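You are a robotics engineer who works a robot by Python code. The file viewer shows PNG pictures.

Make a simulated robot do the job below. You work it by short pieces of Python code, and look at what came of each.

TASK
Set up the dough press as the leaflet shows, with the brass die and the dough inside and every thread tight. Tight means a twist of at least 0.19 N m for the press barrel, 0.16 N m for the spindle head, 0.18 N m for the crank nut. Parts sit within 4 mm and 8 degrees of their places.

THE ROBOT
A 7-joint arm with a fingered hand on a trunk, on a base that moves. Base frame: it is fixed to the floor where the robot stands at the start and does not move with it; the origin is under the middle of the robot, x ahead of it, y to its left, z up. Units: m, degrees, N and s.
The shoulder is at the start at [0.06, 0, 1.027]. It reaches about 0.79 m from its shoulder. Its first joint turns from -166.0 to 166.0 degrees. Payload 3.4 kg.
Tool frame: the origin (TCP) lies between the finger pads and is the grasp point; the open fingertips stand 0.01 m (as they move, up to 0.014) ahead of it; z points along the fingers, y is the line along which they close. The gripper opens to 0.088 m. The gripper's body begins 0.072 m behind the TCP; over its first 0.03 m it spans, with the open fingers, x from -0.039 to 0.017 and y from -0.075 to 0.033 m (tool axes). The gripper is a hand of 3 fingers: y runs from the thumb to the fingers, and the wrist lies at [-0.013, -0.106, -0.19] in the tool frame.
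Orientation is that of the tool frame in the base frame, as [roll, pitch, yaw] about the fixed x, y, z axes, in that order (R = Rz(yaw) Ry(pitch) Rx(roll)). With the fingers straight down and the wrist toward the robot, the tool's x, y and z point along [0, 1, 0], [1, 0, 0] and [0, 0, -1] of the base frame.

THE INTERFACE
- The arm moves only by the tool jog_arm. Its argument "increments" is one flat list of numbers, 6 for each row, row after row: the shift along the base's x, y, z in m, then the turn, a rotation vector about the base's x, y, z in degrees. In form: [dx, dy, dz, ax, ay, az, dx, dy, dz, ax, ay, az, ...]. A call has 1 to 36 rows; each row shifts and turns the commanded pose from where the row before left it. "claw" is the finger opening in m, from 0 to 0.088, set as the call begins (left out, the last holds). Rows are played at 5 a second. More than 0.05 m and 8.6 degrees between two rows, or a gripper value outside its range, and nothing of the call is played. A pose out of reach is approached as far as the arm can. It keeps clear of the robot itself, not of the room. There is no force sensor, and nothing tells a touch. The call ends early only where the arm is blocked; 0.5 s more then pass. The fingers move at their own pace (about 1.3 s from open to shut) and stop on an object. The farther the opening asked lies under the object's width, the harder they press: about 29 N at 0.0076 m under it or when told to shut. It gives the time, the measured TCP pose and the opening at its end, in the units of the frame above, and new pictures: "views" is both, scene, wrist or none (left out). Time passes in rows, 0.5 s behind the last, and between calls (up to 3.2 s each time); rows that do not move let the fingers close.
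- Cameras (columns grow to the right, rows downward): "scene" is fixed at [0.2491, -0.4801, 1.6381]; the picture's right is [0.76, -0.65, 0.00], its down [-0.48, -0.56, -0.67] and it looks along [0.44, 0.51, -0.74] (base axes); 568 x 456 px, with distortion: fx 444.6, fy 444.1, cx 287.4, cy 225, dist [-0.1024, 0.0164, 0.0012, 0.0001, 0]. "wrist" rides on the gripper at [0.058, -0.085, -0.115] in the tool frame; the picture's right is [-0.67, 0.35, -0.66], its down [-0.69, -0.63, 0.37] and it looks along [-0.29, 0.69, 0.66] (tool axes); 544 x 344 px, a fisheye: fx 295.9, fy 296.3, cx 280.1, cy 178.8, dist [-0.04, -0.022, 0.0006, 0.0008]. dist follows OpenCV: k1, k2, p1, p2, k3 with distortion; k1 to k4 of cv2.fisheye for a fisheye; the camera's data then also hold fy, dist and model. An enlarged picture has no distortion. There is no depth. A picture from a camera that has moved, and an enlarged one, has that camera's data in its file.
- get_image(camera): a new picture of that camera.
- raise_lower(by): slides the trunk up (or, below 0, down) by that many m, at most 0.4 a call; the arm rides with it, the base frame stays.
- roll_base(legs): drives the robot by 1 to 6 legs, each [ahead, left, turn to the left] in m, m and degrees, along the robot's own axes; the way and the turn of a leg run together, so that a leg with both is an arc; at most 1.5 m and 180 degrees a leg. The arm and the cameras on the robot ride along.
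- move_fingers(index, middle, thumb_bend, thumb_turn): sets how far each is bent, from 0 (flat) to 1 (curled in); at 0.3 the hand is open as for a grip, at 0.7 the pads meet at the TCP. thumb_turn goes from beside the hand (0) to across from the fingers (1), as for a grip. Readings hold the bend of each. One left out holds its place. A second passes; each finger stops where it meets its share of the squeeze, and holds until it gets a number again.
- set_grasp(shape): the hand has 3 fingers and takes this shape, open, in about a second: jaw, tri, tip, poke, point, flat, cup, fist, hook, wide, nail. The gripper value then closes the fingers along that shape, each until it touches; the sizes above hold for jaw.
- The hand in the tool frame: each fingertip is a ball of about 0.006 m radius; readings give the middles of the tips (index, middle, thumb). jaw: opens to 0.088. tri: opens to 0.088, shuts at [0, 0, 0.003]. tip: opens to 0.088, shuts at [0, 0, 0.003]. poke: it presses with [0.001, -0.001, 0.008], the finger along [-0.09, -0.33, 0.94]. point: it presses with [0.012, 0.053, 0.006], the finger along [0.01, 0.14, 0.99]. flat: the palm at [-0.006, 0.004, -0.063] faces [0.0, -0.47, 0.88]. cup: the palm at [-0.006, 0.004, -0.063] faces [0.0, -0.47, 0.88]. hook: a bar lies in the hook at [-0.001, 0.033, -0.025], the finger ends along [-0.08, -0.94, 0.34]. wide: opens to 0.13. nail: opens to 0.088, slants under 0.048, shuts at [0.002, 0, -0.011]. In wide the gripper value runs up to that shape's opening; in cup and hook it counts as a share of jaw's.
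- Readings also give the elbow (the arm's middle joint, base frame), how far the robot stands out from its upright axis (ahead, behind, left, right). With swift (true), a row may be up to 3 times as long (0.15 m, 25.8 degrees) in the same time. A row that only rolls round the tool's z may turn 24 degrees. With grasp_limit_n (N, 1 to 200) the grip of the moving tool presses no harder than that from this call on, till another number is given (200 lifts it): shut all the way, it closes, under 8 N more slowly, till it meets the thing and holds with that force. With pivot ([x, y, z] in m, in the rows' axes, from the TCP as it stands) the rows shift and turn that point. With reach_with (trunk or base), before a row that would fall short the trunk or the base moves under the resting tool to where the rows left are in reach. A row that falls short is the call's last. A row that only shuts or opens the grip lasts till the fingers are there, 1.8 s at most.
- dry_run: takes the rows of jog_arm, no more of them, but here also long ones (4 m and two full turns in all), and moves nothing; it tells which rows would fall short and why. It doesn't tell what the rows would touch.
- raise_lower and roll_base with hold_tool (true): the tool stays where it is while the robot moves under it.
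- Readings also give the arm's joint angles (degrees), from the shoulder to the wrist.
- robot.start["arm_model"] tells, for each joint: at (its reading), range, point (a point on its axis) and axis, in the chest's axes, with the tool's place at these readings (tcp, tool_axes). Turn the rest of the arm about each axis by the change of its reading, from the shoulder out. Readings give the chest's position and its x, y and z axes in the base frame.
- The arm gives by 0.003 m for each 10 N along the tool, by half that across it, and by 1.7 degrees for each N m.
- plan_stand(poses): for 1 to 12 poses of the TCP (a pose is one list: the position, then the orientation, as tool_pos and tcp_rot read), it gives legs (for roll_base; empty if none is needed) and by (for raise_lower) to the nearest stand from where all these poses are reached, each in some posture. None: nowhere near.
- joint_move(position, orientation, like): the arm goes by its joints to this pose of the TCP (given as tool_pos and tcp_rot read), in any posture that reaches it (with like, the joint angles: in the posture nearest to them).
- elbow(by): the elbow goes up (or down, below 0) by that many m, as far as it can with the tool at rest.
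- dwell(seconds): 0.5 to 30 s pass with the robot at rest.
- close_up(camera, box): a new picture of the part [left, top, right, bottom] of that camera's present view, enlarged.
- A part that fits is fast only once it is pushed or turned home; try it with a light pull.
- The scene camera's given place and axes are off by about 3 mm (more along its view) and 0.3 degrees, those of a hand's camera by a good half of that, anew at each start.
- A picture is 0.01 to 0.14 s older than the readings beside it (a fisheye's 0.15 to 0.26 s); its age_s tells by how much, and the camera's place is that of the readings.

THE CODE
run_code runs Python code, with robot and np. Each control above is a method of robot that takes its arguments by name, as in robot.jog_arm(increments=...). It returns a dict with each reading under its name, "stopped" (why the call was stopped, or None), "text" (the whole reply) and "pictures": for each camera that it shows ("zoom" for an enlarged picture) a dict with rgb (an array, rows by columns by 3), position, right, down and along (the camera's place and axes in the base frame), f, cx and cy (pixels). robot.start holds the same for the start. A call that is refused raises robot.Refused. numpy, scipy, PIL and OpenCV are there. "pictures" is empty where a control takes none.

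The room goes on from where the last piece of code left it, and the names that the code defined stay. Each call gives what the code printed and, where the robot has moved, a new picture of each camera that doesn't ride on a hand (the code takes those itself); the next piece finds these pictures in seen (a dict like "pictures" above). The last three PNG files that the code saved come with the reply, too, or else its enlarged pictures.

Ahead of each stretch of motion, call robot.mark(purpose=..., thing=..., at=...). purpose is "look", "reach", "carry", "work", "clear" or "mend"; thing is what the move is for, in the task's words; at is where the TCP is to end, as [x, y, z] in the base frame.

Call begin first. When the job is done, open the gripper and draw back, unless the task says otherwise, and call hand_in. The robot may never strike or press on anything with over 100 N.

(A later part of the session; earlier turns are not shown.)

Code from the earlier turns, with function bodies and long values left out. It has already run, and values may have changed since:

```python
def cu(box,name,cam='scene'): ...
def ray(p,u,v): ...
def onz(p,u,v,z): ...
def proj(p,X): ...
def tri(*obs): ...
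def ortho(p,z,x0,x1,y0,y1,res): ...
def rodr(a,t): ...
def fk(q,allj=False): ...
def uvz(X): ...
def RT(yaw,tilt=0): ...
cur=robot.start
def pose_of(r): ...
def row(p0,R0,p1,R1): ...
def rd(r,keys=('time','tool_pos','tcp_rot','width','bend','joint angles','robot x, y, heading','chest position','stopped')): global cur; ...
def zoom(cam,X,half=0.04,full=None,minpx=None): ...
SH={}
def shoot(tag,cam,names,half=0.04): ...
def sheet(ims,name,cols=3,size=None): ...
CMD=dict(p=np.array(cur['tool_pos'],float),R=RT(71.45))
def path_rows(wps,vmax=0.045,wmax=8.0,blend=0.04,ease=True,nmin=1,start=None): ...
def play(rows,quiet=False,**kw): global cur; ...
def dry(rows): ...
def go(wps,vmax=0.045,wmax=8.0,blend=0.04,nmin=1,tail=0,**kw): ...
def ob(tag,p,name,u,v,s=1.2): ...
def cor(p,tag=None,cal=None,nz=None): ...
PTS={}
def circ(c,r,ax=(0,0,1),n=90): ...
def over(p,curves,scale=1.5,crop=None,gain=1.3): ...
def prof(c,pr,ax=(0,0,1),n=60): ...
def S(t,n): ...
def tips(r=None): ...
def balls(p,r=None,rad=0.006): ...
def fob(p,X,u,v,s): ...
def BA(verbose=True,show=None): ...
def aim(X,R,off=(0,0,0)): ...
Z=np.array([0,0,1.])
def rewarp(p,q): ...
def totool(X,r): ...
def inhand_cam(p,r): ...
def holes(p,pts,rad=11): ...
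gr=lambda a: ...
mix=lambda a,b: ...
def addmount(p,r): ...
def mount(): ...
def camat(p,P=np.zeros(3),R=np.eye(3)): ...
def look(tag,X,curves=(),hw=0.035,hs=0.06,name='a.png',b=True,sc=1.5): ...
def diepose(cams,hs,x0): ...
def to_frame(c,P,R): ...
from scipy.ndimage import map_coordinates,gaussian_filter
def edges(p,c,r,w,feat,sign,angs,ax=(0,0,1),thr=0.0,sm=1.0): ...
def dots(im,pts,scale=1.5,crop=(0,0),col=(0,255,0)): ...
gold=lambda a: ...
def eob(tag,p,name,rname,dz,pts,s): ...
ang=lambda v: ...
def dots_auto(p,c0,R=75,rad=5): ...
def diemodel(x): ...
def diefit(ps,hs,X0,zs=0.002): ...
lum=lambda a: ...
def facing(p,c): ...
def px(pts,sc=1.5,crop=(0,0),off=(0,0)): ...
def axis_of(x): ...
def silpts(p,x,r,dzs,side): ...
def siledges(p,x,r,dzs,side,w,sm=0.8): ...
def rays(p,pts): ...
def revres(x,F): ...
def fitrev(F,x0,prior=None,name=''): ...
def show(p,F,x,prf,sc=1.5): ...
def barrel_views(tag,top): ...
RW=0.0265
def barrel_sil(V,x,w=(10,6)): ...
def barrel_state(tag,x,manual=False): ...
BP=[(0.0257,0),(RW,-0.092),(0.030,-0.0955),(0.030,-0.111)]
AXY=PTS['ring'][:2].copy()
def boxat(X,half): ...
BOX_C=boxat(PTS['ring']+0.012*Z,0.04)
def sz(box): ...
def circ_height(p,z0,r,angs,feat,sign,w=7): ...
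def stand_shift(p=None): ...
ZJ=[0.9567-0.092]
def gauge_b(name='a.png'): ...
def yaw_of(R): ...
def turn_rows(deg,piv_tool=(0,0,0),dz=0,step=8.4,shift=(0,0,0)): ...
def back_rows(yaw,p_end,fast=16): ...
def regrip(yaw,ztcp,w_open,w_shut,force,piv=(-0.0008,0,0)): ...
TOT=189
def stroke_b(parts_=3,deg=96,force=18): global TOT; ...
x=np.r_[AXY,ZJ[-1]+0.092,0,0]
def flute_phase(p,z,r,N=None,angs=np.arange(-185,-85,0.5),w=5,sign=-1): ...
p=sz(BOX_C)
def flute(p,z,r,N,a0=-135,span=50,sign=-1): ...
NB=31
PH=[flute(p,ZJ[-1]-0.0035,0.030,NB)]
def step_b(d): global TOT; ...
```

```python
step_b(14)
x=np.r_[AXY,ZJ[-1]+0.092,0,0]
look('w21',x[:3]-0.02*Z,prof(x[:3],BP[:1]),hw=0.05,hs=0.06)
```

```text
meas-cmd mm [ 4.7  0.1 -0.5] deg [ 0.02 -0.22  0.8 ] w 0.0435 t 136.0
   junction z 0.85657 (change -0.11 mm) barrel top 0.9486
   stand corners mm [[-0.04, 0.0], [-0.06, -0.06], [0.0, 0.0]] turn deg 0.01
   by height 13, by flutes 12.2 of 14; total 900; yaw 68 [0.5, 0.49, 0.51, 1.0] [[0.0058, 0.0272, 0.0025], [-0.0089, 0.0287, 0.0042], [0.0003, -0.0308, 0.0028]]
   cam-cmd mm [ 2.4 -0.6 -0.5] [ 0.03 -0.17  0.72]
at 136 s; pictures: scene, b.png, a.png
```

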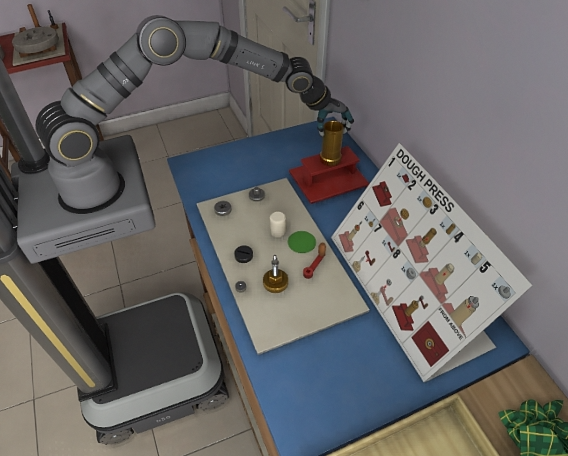

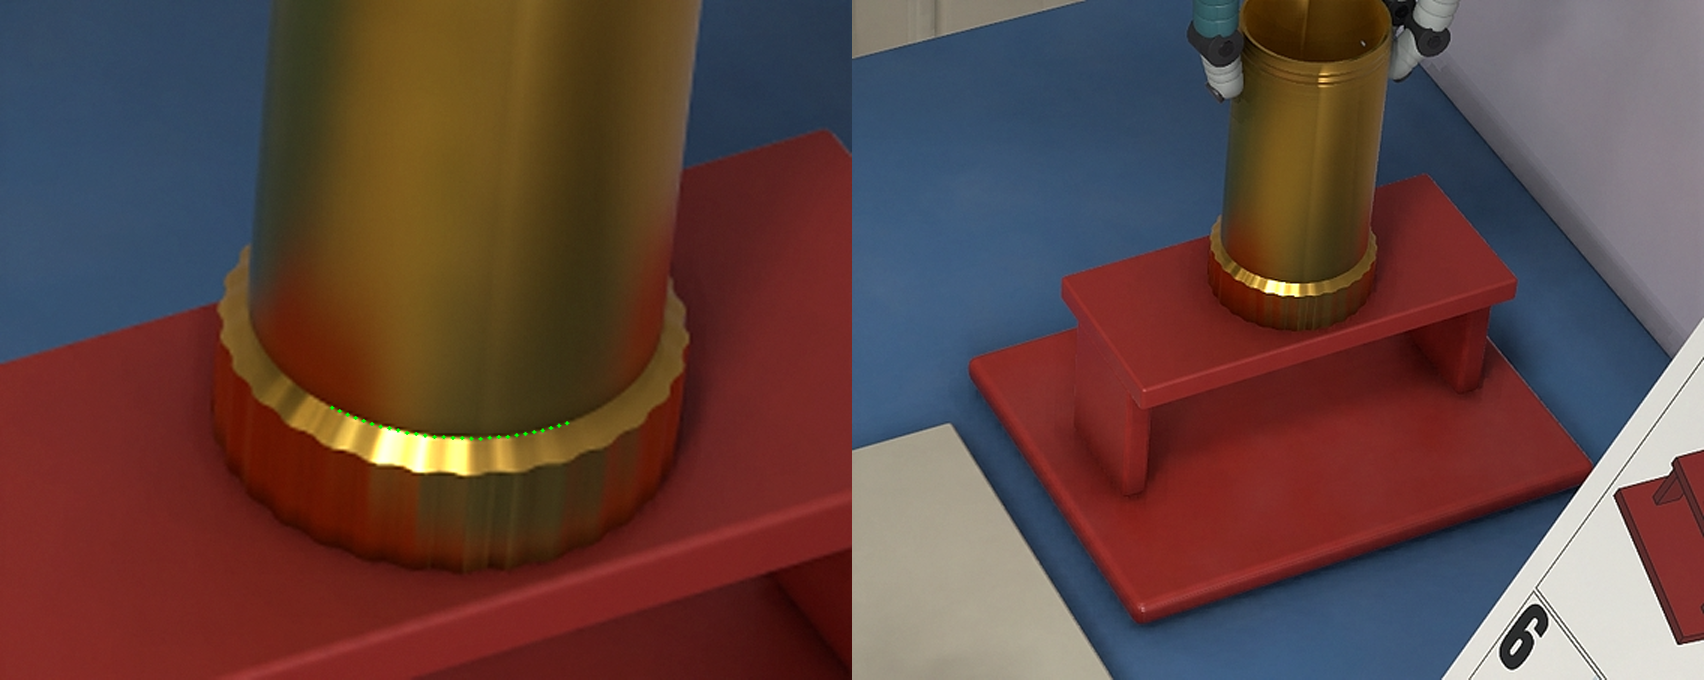

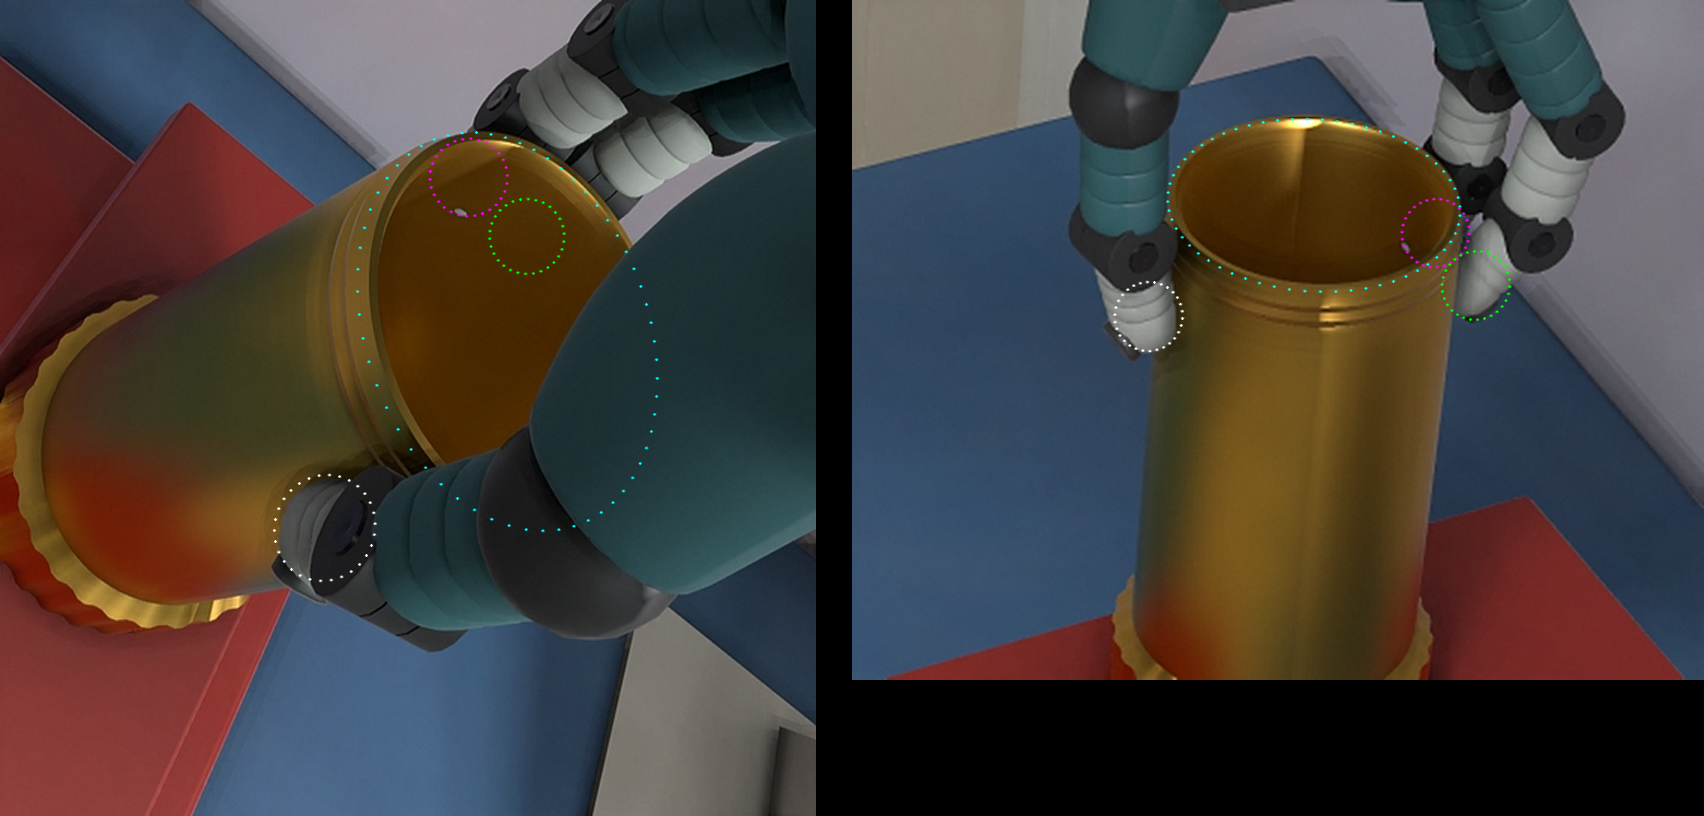

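```python
for i in range(3):
    p=sz(BOX_C);print(circ_height(p,ZJ[-1],RW,np.arange(-170,-100,2.5),lum,1)[0].round(5),flute(p,ZJ[-1]-0.0035,0.030,NB).round(2))
print(np.round(PH,2))
step_b(6);print(np.round(PH,2))
```

```text
0.85656 10.35
0.85657 10.35
0.85657 10.35
[ 1.11 10.93 10.34]
   meas-cmd mm [ 5.1  1.3 -2.8] deg [-0.05 -0.31  1.  ] w 0.0435 t 136.7
   junction z 0.85655 (change -0.02 mm) barrel top 0.9485
   stand corners mm [[-0.04, -0.0], [-0.06, -0.08], [-0.01, 0.0]] turn deg 0.01
   by height 2, by flutes 1.2 of 6; total 901; yaw 62 [0.5, 0.48, 0.5, 1.0] [[0.0058, 0.0272, 0.0025], [-0.0086, 0.0298, 0.004], [0.0, -0.029, 0.0032]]
[ 1.11 10.93 10.34  9.17]
at 137 s; pictures: scene, b.png
```

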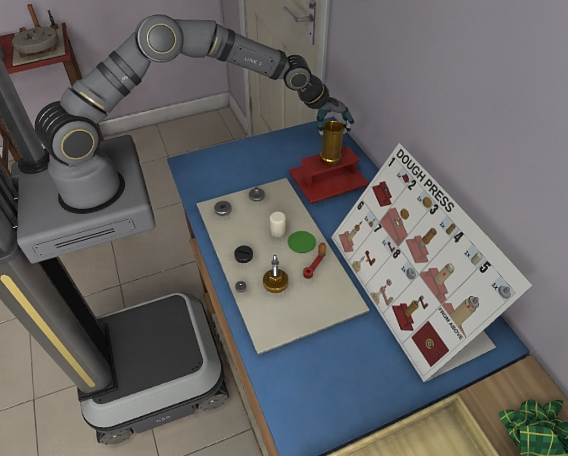

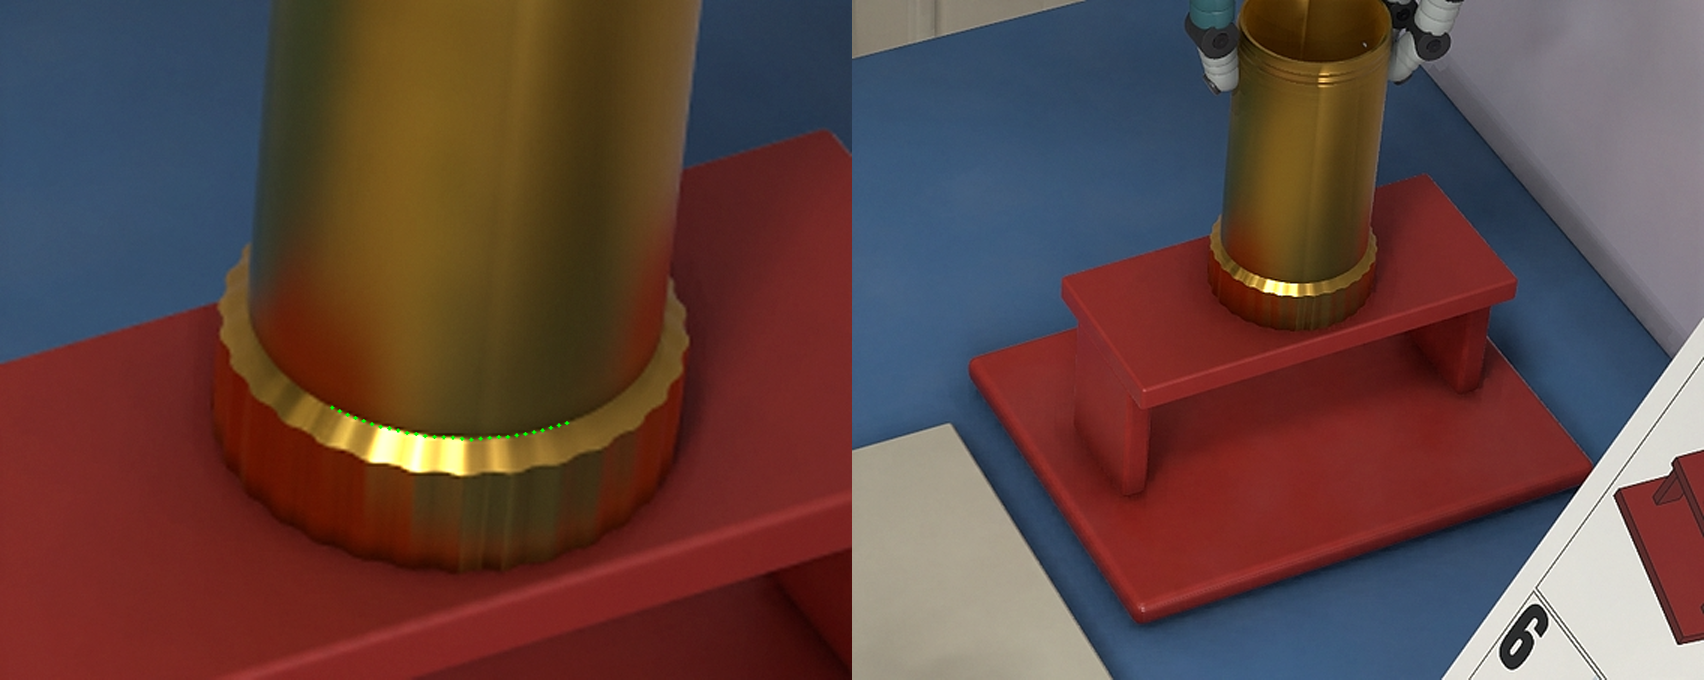

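```python
BTOP=ZJ[-1]+0.0927
robot.mark(purpose='clear',thing='press barrel',at=[float(v) for v in CMD['p']+0.045*Z])
play([[0]*6],claw=0.064,quiet=True)
BIAS=np.array([0.0015,0,0.0008])
g=aim(PTS['dough']+0.022*Z,RT(70),(-0.001,0,0))
wps=[(CMD['p']+np.array([-0.002,0,0.05]),RT(63)),(np.array([0.86,0.145,0.98]),RT(66)),(g[0]+0.04*Z,g[1]),g]
rows=path_rows(wps,vmax=0.04,blend=0.025);dry(rows)
robot.mark(purpose='reach',thing='dough',at=[float(v) for v in g[0]-0.027*Z])
play(rows)
DP=[(0.015,0),(0.0185,-0.004),(0.0185,-0.053),(0.015,-0.057)]
look('w22',PTS['dough']-0.02*Z,prof(PTS['dough'],DP),hw=0.045,hs=0.05,b=False)
SH['w22','piston']=zoom('wrist',PTS['piston'],0.035,SH['w22','full'])
```

```text
meas-cmd mm [ 3.2 -1.1 -2.3] deg [-0.14 -0.26 -0.  ] w 0.0666 t 138.0
12 every row is in reach
{'time': 141.0, 'tool_pos': [0.7195, 0.1059, 0.8513], 'tcp_rot': [-180.0, 0.2, 70.1], 'width': 0.0666, 'bend': [0.41, 0.41, 0.4, 0.99], 'fingertips': [[0.0055, 0.038, 0.004], [-0.0098, 0.038, 0.0038], [-0.0002, -0.0392, 0.0021]], 'joint angles': [65.1, 43.6, 42.9, 124.0, 31.6, -12.5, -70.7], 'stopped': None}
   meas-cmd mm [ 0.7 -1.9 -0.3] deg [-0.19  0.07  0.1 ] w 0.0666 t 141.0
   cam-cmd mm [-1.4 -1.2  0. ] [-0.08  0.05  0.23]
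at 141 s; pictures: scene, a.png
```

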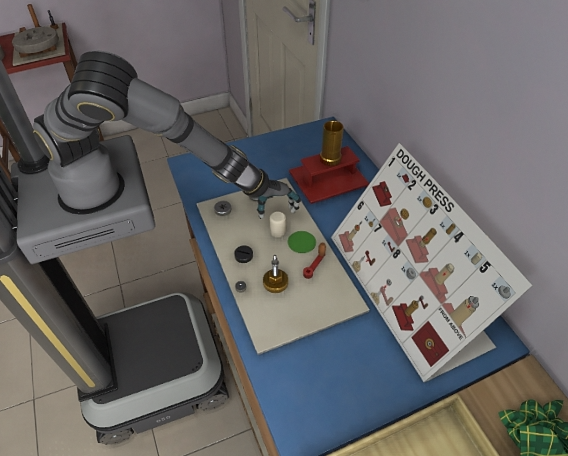

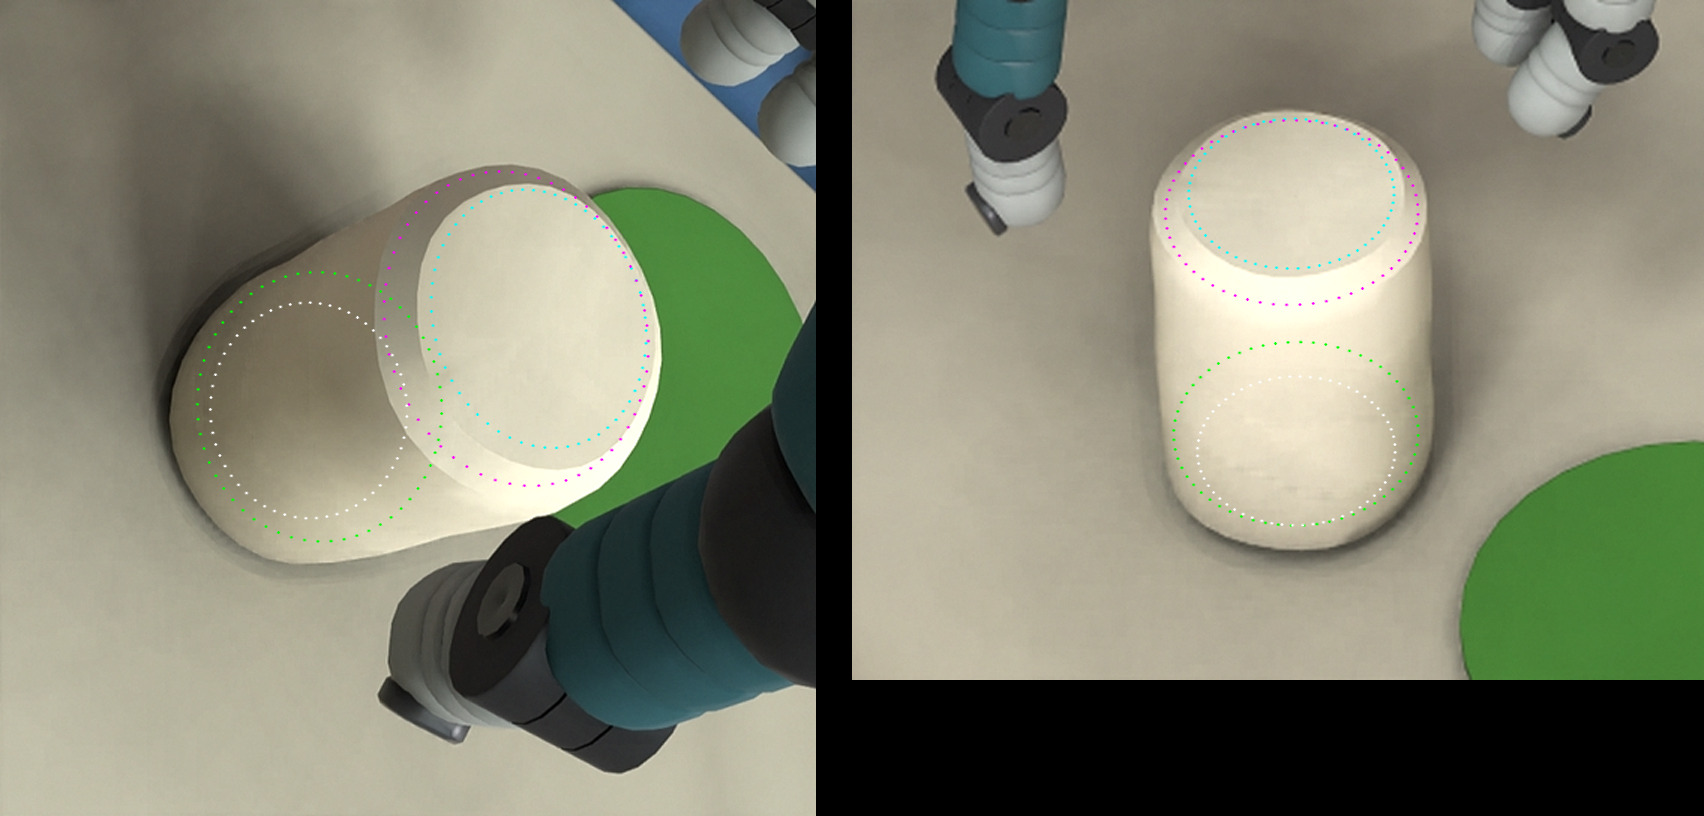

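```python
DG=np.array([0.7197,0.1069,0.8305]);DP=[(0.0165,0),(0.0203,-0.0045),(0.0205,-0.053),(0.017,-0.058)]
BIAS=np.array([0.0,-0.0012,0.0002])
g=aim(DG-0.0115*Z,RT(70),(-0.001,0,0.0033))
robot.mark(purpose='reach',thing='dough',at=[float(v) for v in g[0]])
go([g],vmax=0.012,claw=0.056,quiet=True)
play([[0]*6],claw=0.030,grasp_limit_n=9)
look('w23',DG-0.02*Z,prof(DG,DP),hw=0.045,hs=0.05)
```

```text
meas-cmd mm [ 0.1 -1.2 -1.4] deg [-0.15  0.16  0.1 ] w 0.057 t 142.2
{'time': 143.4, 'tool_pos': [0.72, 0.1076, 0.8205], 'tcp_rot': [-179.9, 0.1, 70.1], 'width': 0.0368, 'bend': [0.54, 0.54, 0.53, 1.0], 'fingertips': [[0.0054, 0.0233, 0.0034], [-0.0108, 0.0244, 0.0028], [-0.0005, -0.0245, 0.0022]], 'joint angles': [64.4, 51.1, 42.0, 122.0, 27.5, -16.8, -70.7], 'stopped': None}
   meas-cmd mm [-0.  -1.4 -1.6] deg [-0.06  0.13  0.1 ] w 0.0368 t 143.4
   cam-cmd mm [ 1.6 -0.8 -1.4] [-0.11  0.07  0.19]
at 143 s; pictures: scene, a.png
```

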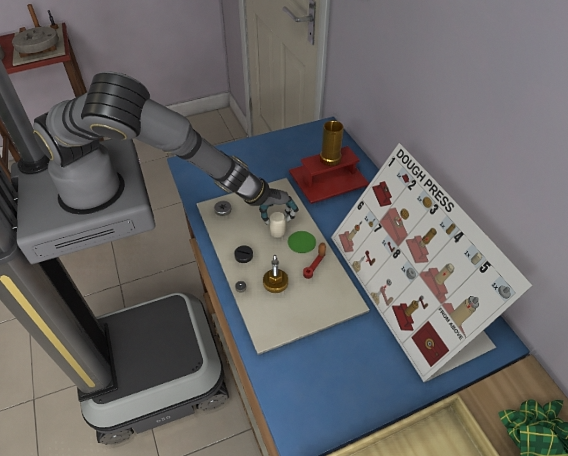

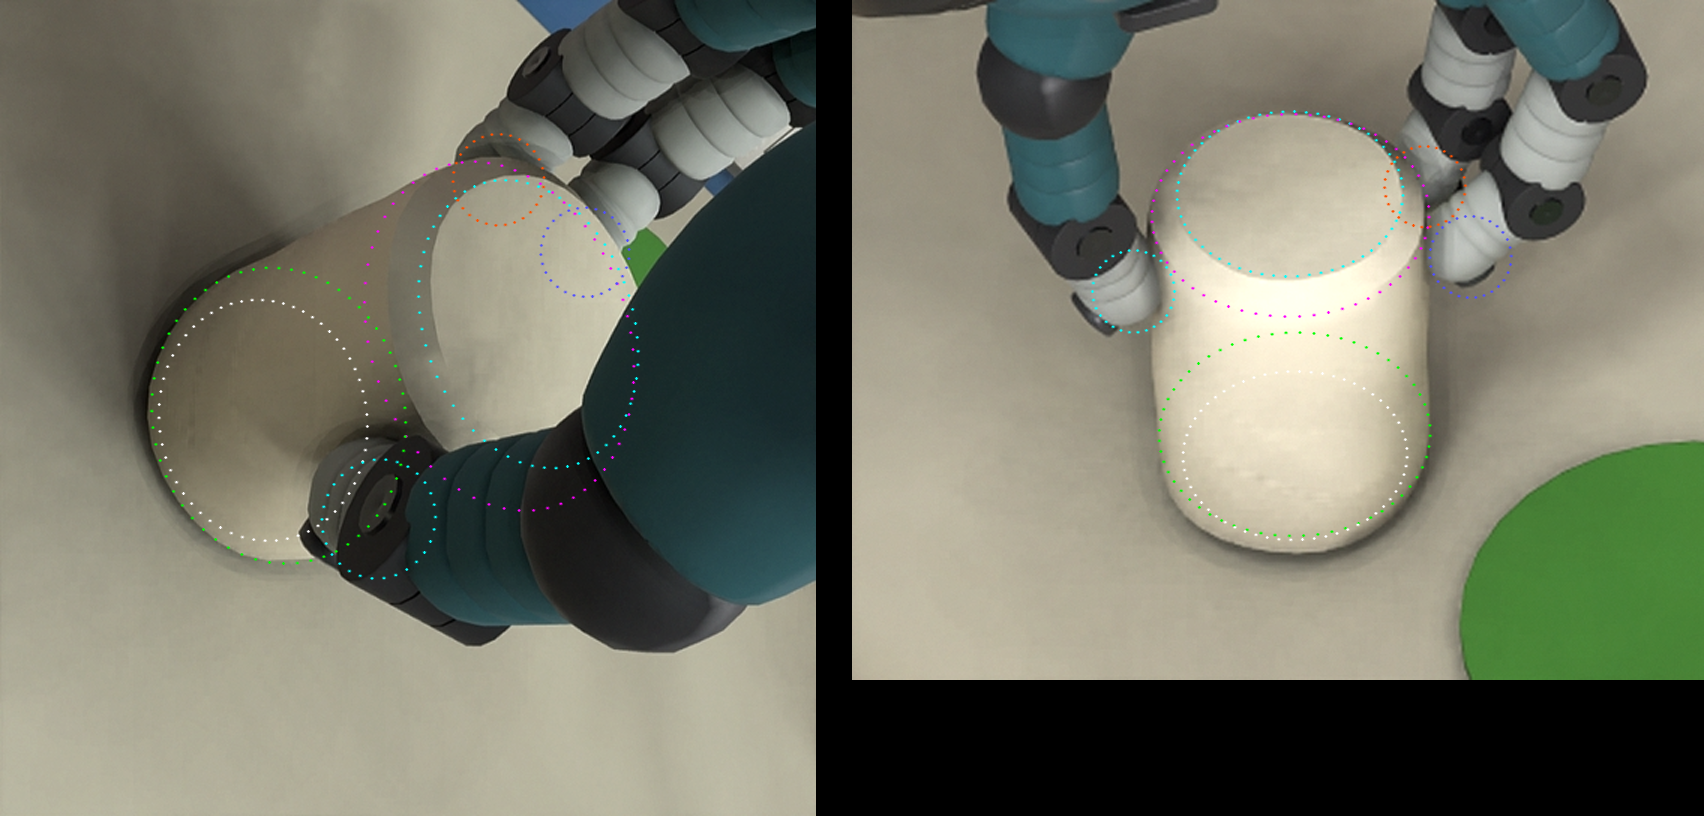

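```python
BIAS=np.array([0.0015,-0.0008,0.0])
OFFD=np.array([-0.0012,-0.0005,0.048])
g=aim(np.r_[AXY,BTOP+0.007],RT(75),OFFD)
wps=[(CMD['p']+np.array([0.005,0.002,0.09]),RT(70)),(np.array([0.85,0.145,1.03]),RT(73)),(g[0]+0.022*Z,g[1]),g]
rows=path_rows(wps,vmax=0.035,blend=0.04);dry(rows)
robot.mark(purpose='carry',thing='dough',at=[float(v) for v in g[0]-0.043*Z])
play(rows)
top=np.r_[AXY,BTOP+0.007+0.058]
look('w24',top-0.04*Z,prof(top,DP)+prof(np.r_[AXY,BTOP],BP[:1]),hw=0.055,hs=0.06,b=False)
```

```text
14 every row is in reach
{'time': 146.8, 'tool_pos': [0.9697, 0.1767, 1.0024], 'tcp_rot': [179.9, 0.1, 75.0], 'width': 0.0349, 'bend': [0.55, 0.54, 0.55, 1.0], 'fingertips': [[0.0064, 0.022, 0.0027], [-0.0108, 0.0244, 0.0028], [-0.0005, -0.0245, 0.0022]], 'joint angles': [-6.5, 45.5, -9.9, 66.4, 15.5, 32.0, -12.3], 'stopped': None}
   meas-cmd mm [ 2.1 -0.6 -1.8] deg [-0.12 -0.07  0.  ] w 0.0349 t 146.8
   cam-cmd mm [ 0.3 -0.9 -2.4] [-0.03 -0.04  0.23]
at 147 s; pictures: scene, a.png
```

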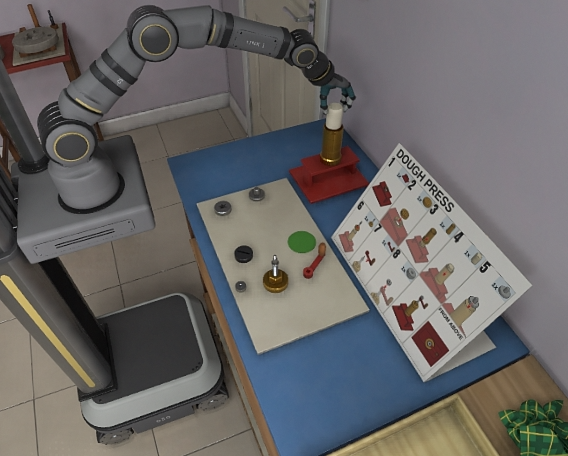

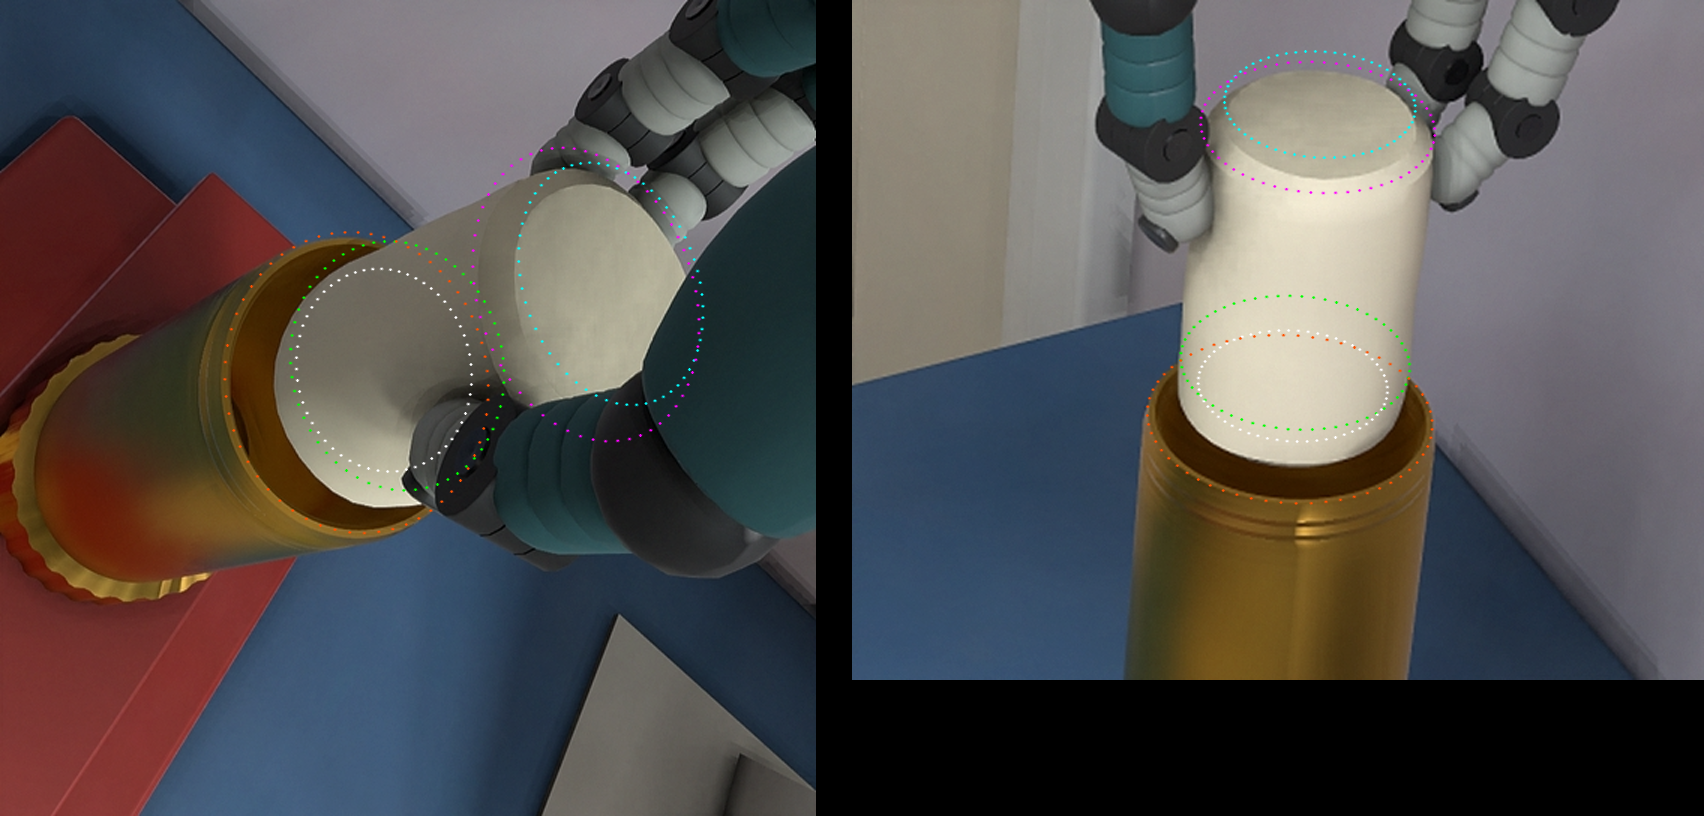

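```python
p1=CMD['p']+np.array([0.0006,0,-0.041])
robot.mark(purpose='carry',thing='dough',at=[float(v) for v in p1])
go([(p1,CMD['R'])],vmax=0.009)
top=np.r_[AXY,top[2]-0.003-0.041]
look('w25',top-0.01*Z,prof(top,DP[:2])+prof(np.r_[AXY,BTOP],BP[:1]),hw=0.045,hs=0.05,b=False)
```

```text
{'time': 148.6, 'tool_pos': [0.9712, 0.1755, 0.9614], 'tcp_rot': [179.9, 0.1, 75.1], 'width': 0.0349, 'bend': [0.55, 0.54, 0.55, 1.0], 'fingertips': [[0.0064, 0.022, 0.0027], [-0.0108, 0.0244, 0.0028], [-0.0005, -0.0245, 0.0022]], 'joint angles': [-5.6, 49.3, -8.4, 67.5, 16.1, 27.0, -13.5], 'stopped': None}
   meas-cmd mm [ 3.  -1.8 -1.8] deg [-0.12 -0.07  0.1 ] w 0.0349 t 148.6
   cam-cmd mm [ 2.2 -0.1 -1.8] [-0.1  -0.05  0.11]
at 149 s; pictures: scene, a.png
```

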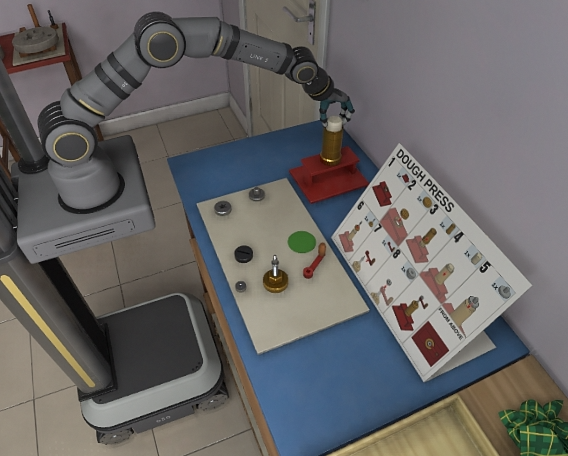

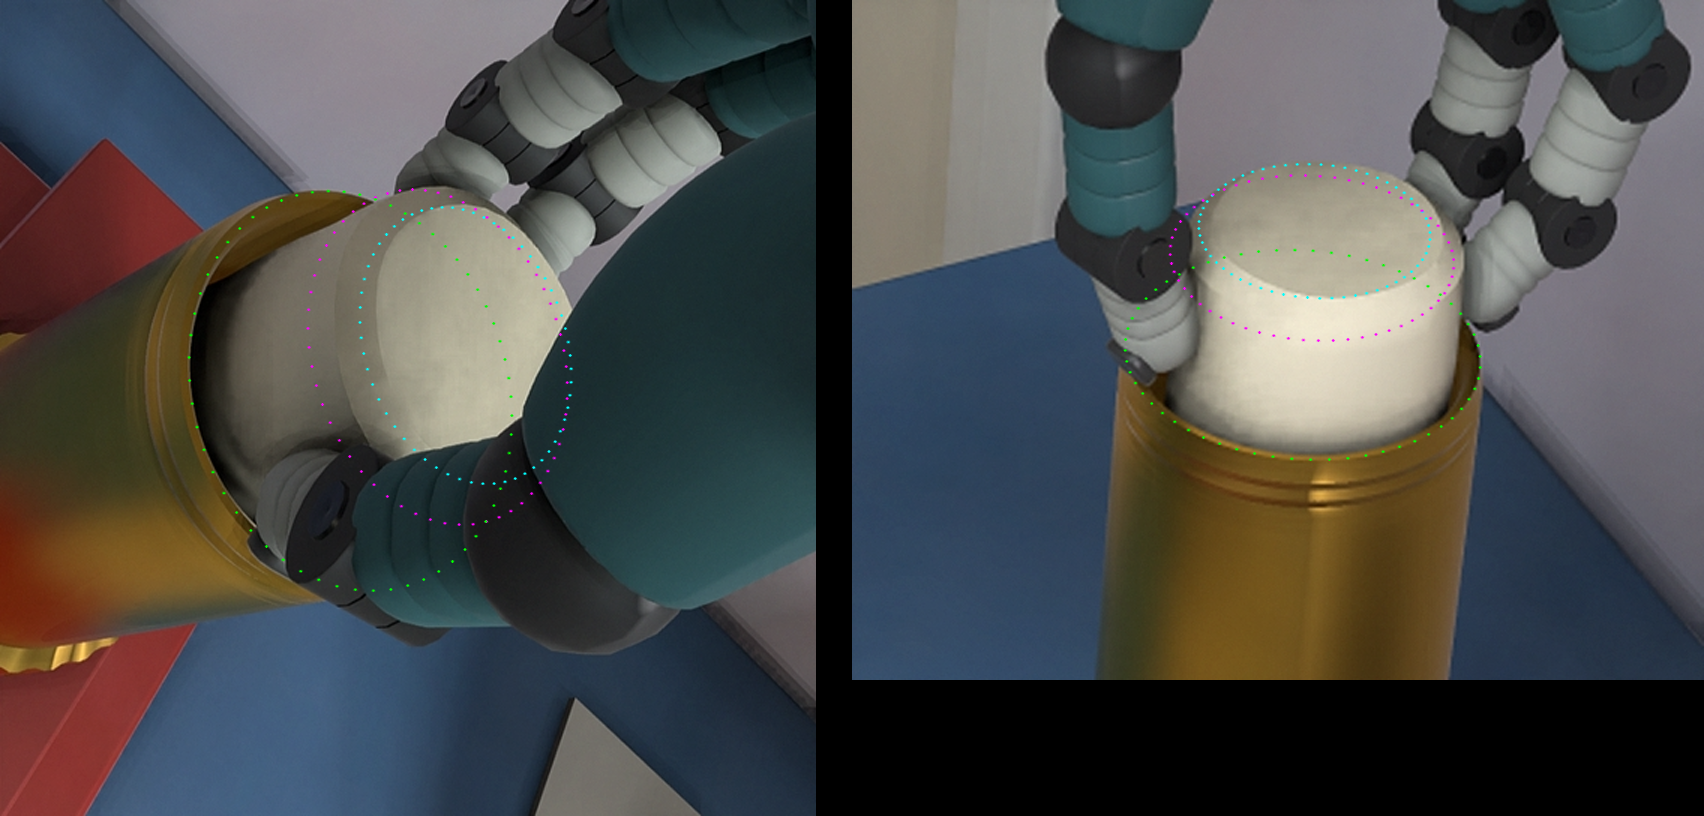

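```python
robot.mark(purpose='clear',thing='dough',at=[float(v) for v in CMD['p']])
play([[0]*6],claw=0.048)
top=np.r_[AXY,0.8568+0.058]
look('w26',np.r_[AXY,BTOP-0.005],prof(top,DP[:2])+prof(np.r_[AXY,BTOP],BP[:1]),hw=0.04,hs=0.045,b=False)
PP=[(0.006,0),(0.007,-0.001),(0.007,-0.018),(0.022,-0.019),(0.022,-0.026)]
sheet([over(cor(SH[t,'piston'],t),prof(PTS['piston'],PP)) for t in ('w12','w22','s','w2') if SH.get((t,'piston'))],'b.png',2)
```

```text
{'time': 149.9, 'tool_pos': [0.9712, 0.1757, 0.9615], 'tcp_rot': [179.9, 0.1, 75.1], 'width': 0.0468, 'bend': [0.48, 0.48, 0.49, 1.0], 'fingertips': [[0.0054, 0.0302, 0.0035], [-0.0104, 0.0304, 0.0032], [0.0003, -0.0312, 0.0028]], 'joint angles': [-5.6, 49.3, -8.4, 67.5, 16.1, 27.1, -13.5], 'stopped': None}
   meas-cmd mm [ 3.  -1.6 -1.7] deg [-0.12 -0.07  0.1 ] w 0.0468 t 149.9
   cam-cmd mm [ 2.1  0.1 -1.6] [-0.11 -0.05  0.13]
at 150 s; pictures: scene, a.png, b.png
```

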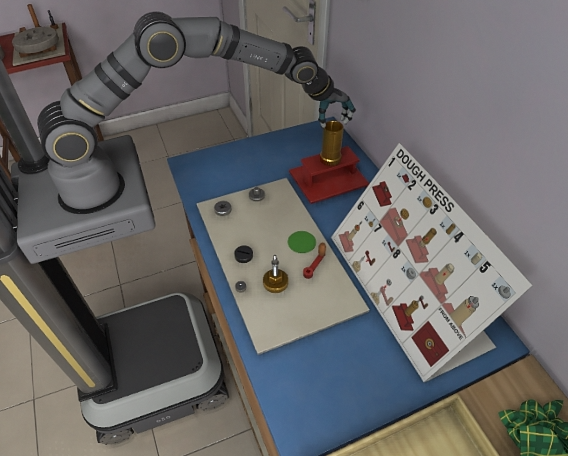

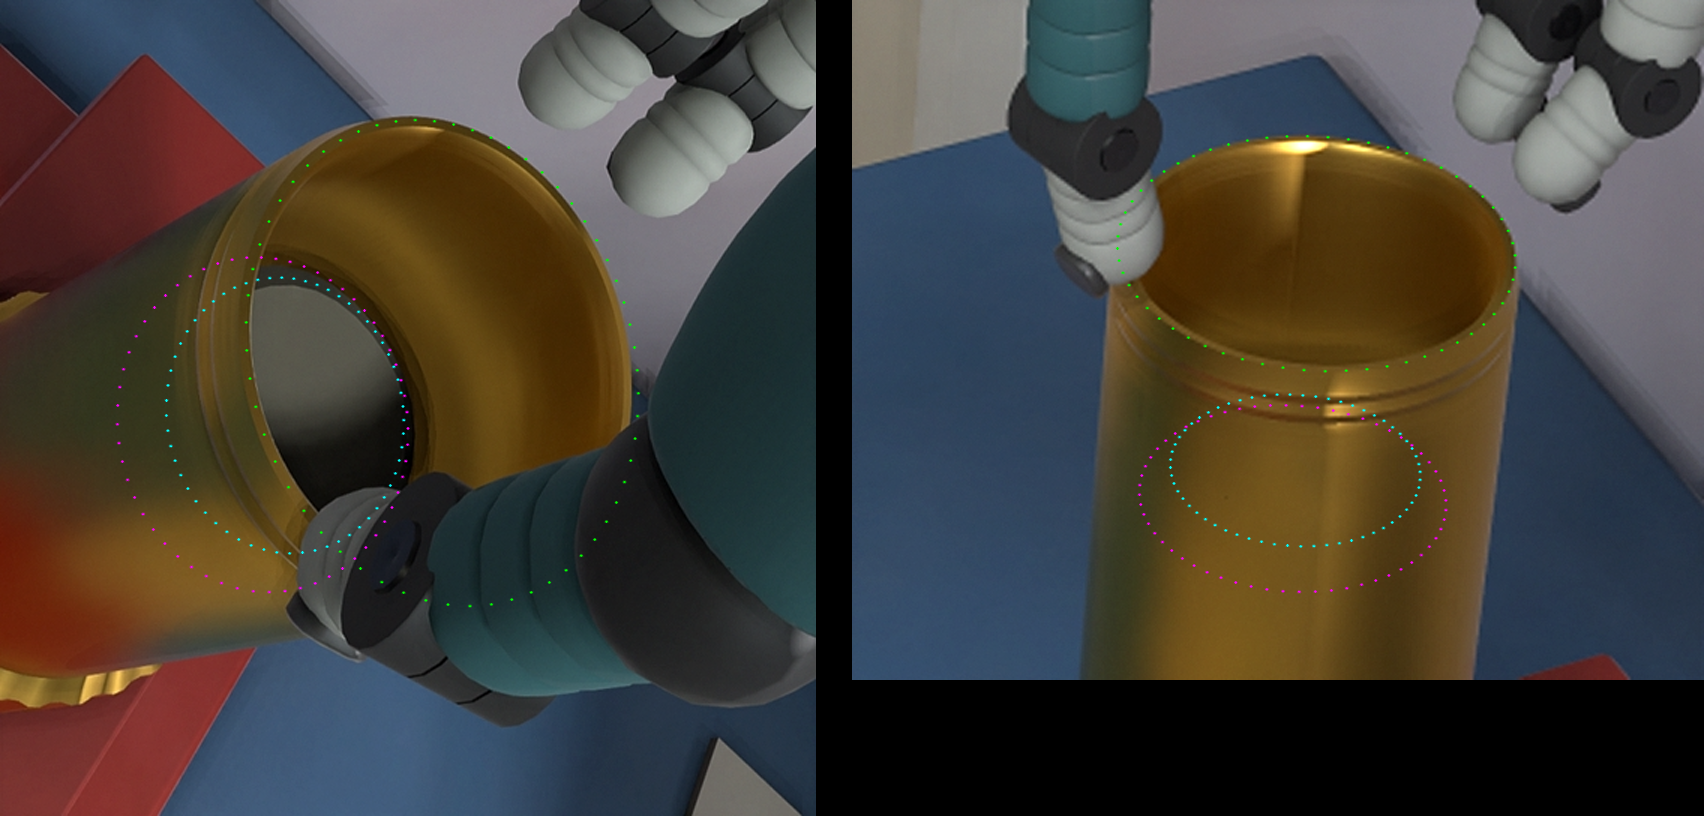

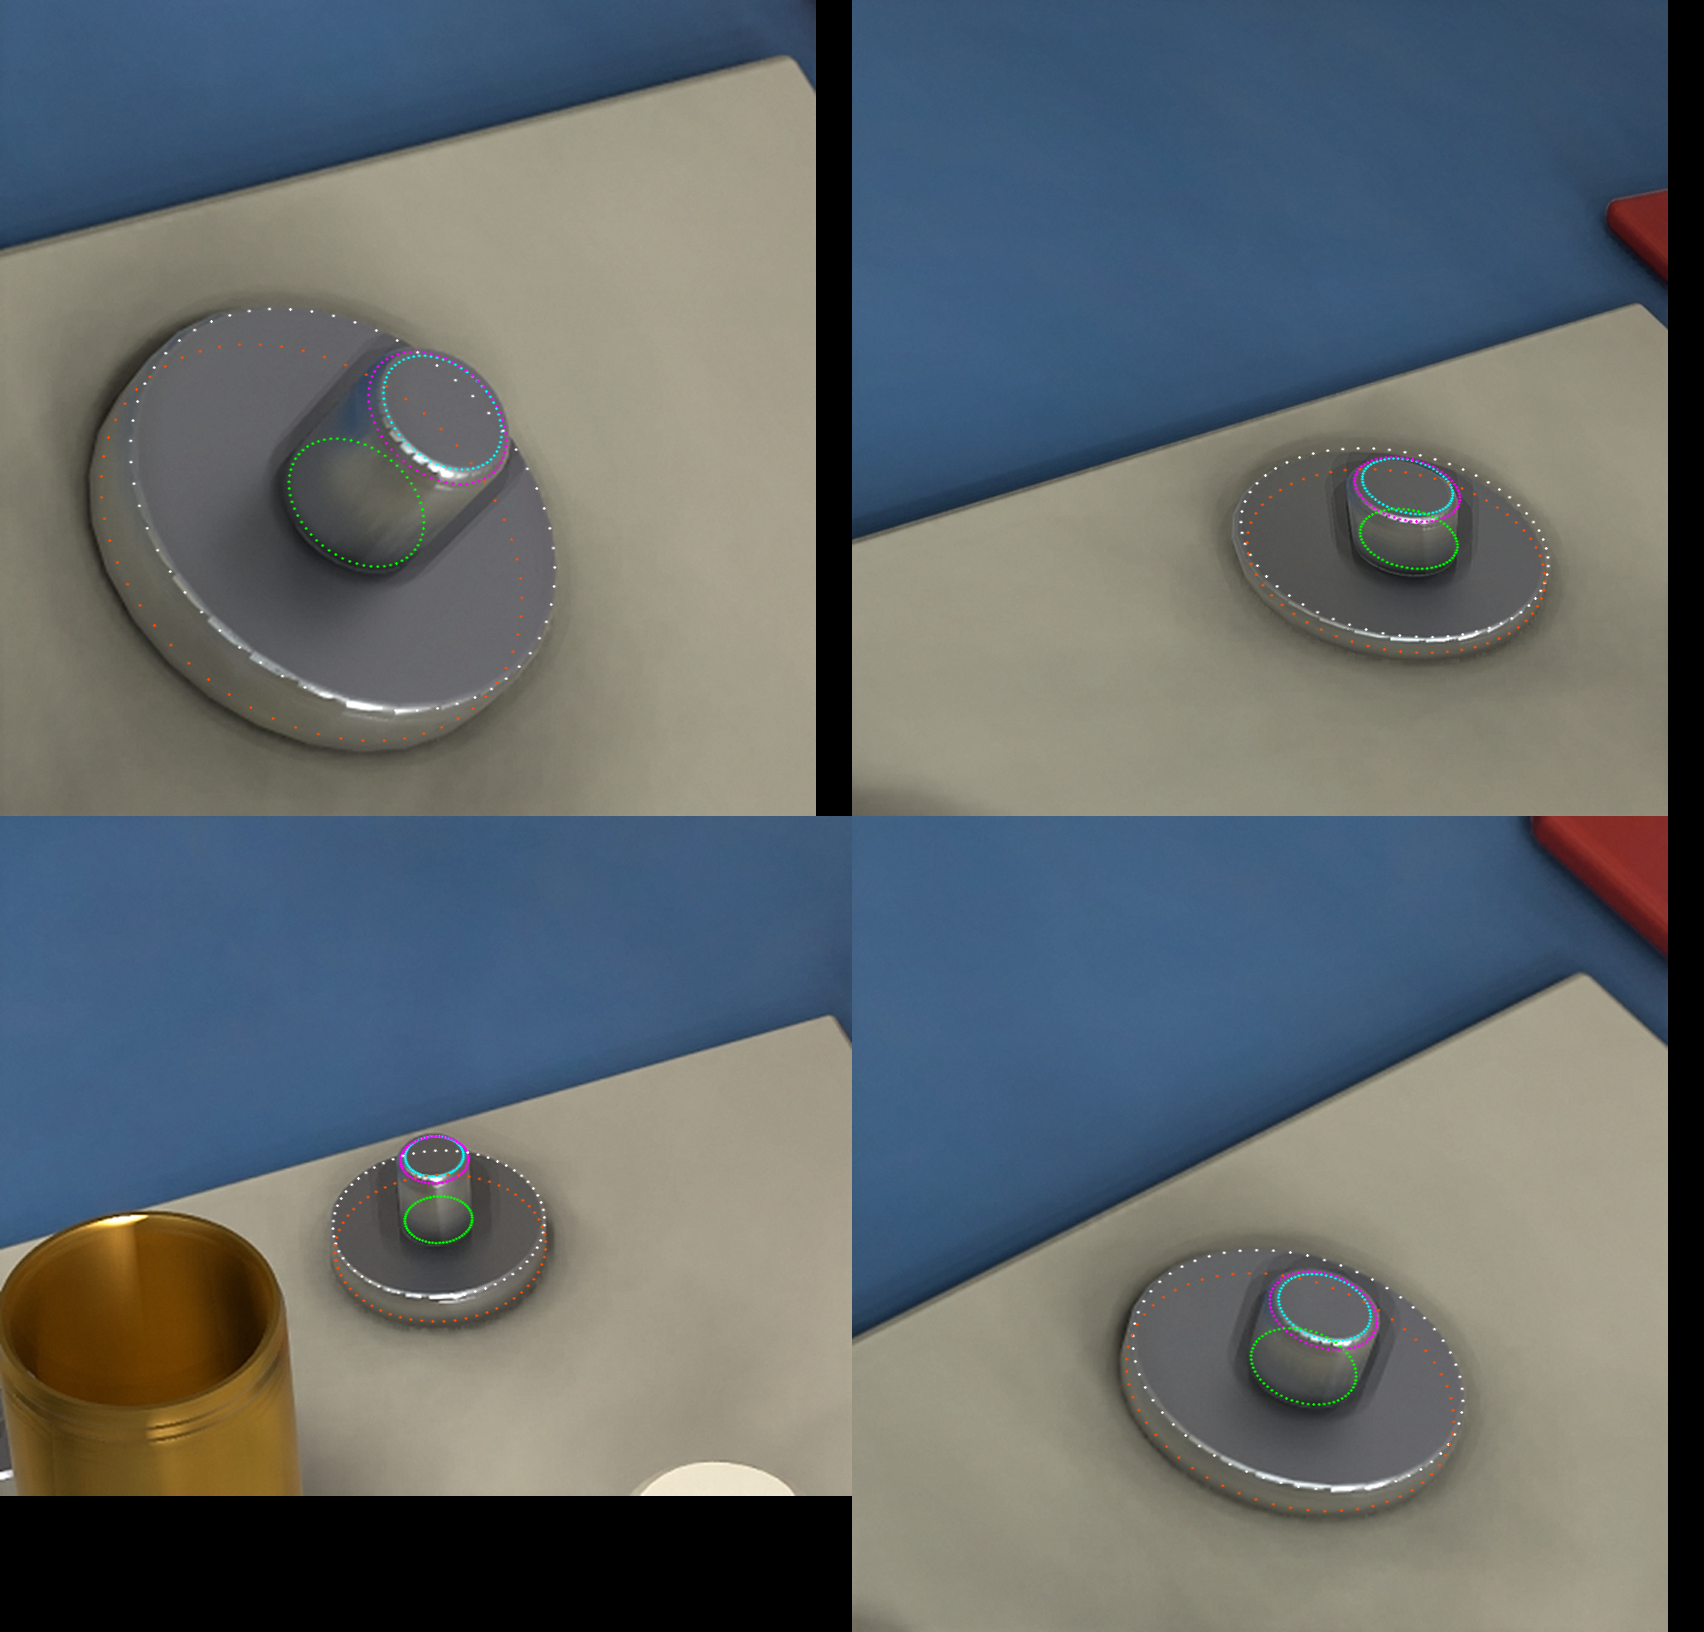

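```python
PS=np.array([0.7602,0.2474,0.8000]);PP=[(0.0065,0),(0.0075,-0.001),(0.0075,-0.0185),(0.0228,-0.0195),(0.0228,-0.0268)]
BIAS=np.array([0.0008,-0.0008,-0.001])
g=aim(PS-0.0065*Z,RT(85),(-0.0015,0,0.0033))
wps=[(CMD['p']+np.array([-0.004,0,0.022]),RT(76)),(np.array([0.86,0.21,0.975]),RT(80)),(g[0]+0.06*Z,g[1]),(g[0]+0.02*Z,g[1])]
rows=path_rows(wps,vmax=0.04,blend=0.025)+path_rows([g],vmax=0.008,start=wps[-1],ease=False);dry(rows)
robot.mark(purpose='reach',thing='piston',at=[float(v) for v in g[0]])
play(rows,claw=0.032)
look('w27',PS-0.012*Z,prof(PS,PP),hw=0.035,hs=0.045)
```

```text
14 every row is in reach
{'time': 153.2, 'tool_pos': [0.7614, 0.2486, 0.7959], 'tcp_rot': [179.7, 0.0, 85.2], 'width': 0.0317, 'bend': [0.56, 0.55, 0.56, 1.0], 'fingertips': [[0.0052, 0.0222, 0.0036], [-0.0095, 0.0226, 0.0039], [-0.0001, -0.0228, 0.0016]], 'joint angles': [36.0, 49.9, 32.6, 126.3, 10.4, -24.3, -45.2], 'stopped': None}
   meas-cmd mm [ 1.9 -1.1 -1.9] deg [-0.03 -0.3   0.2 ] w 0.0317 t 153.2
   cam-cmd mm [ 0.  -0.8 -1.4] [ 0.01 -0.41  0.1 ]
at 153 s; pictures: scene, a.png
```

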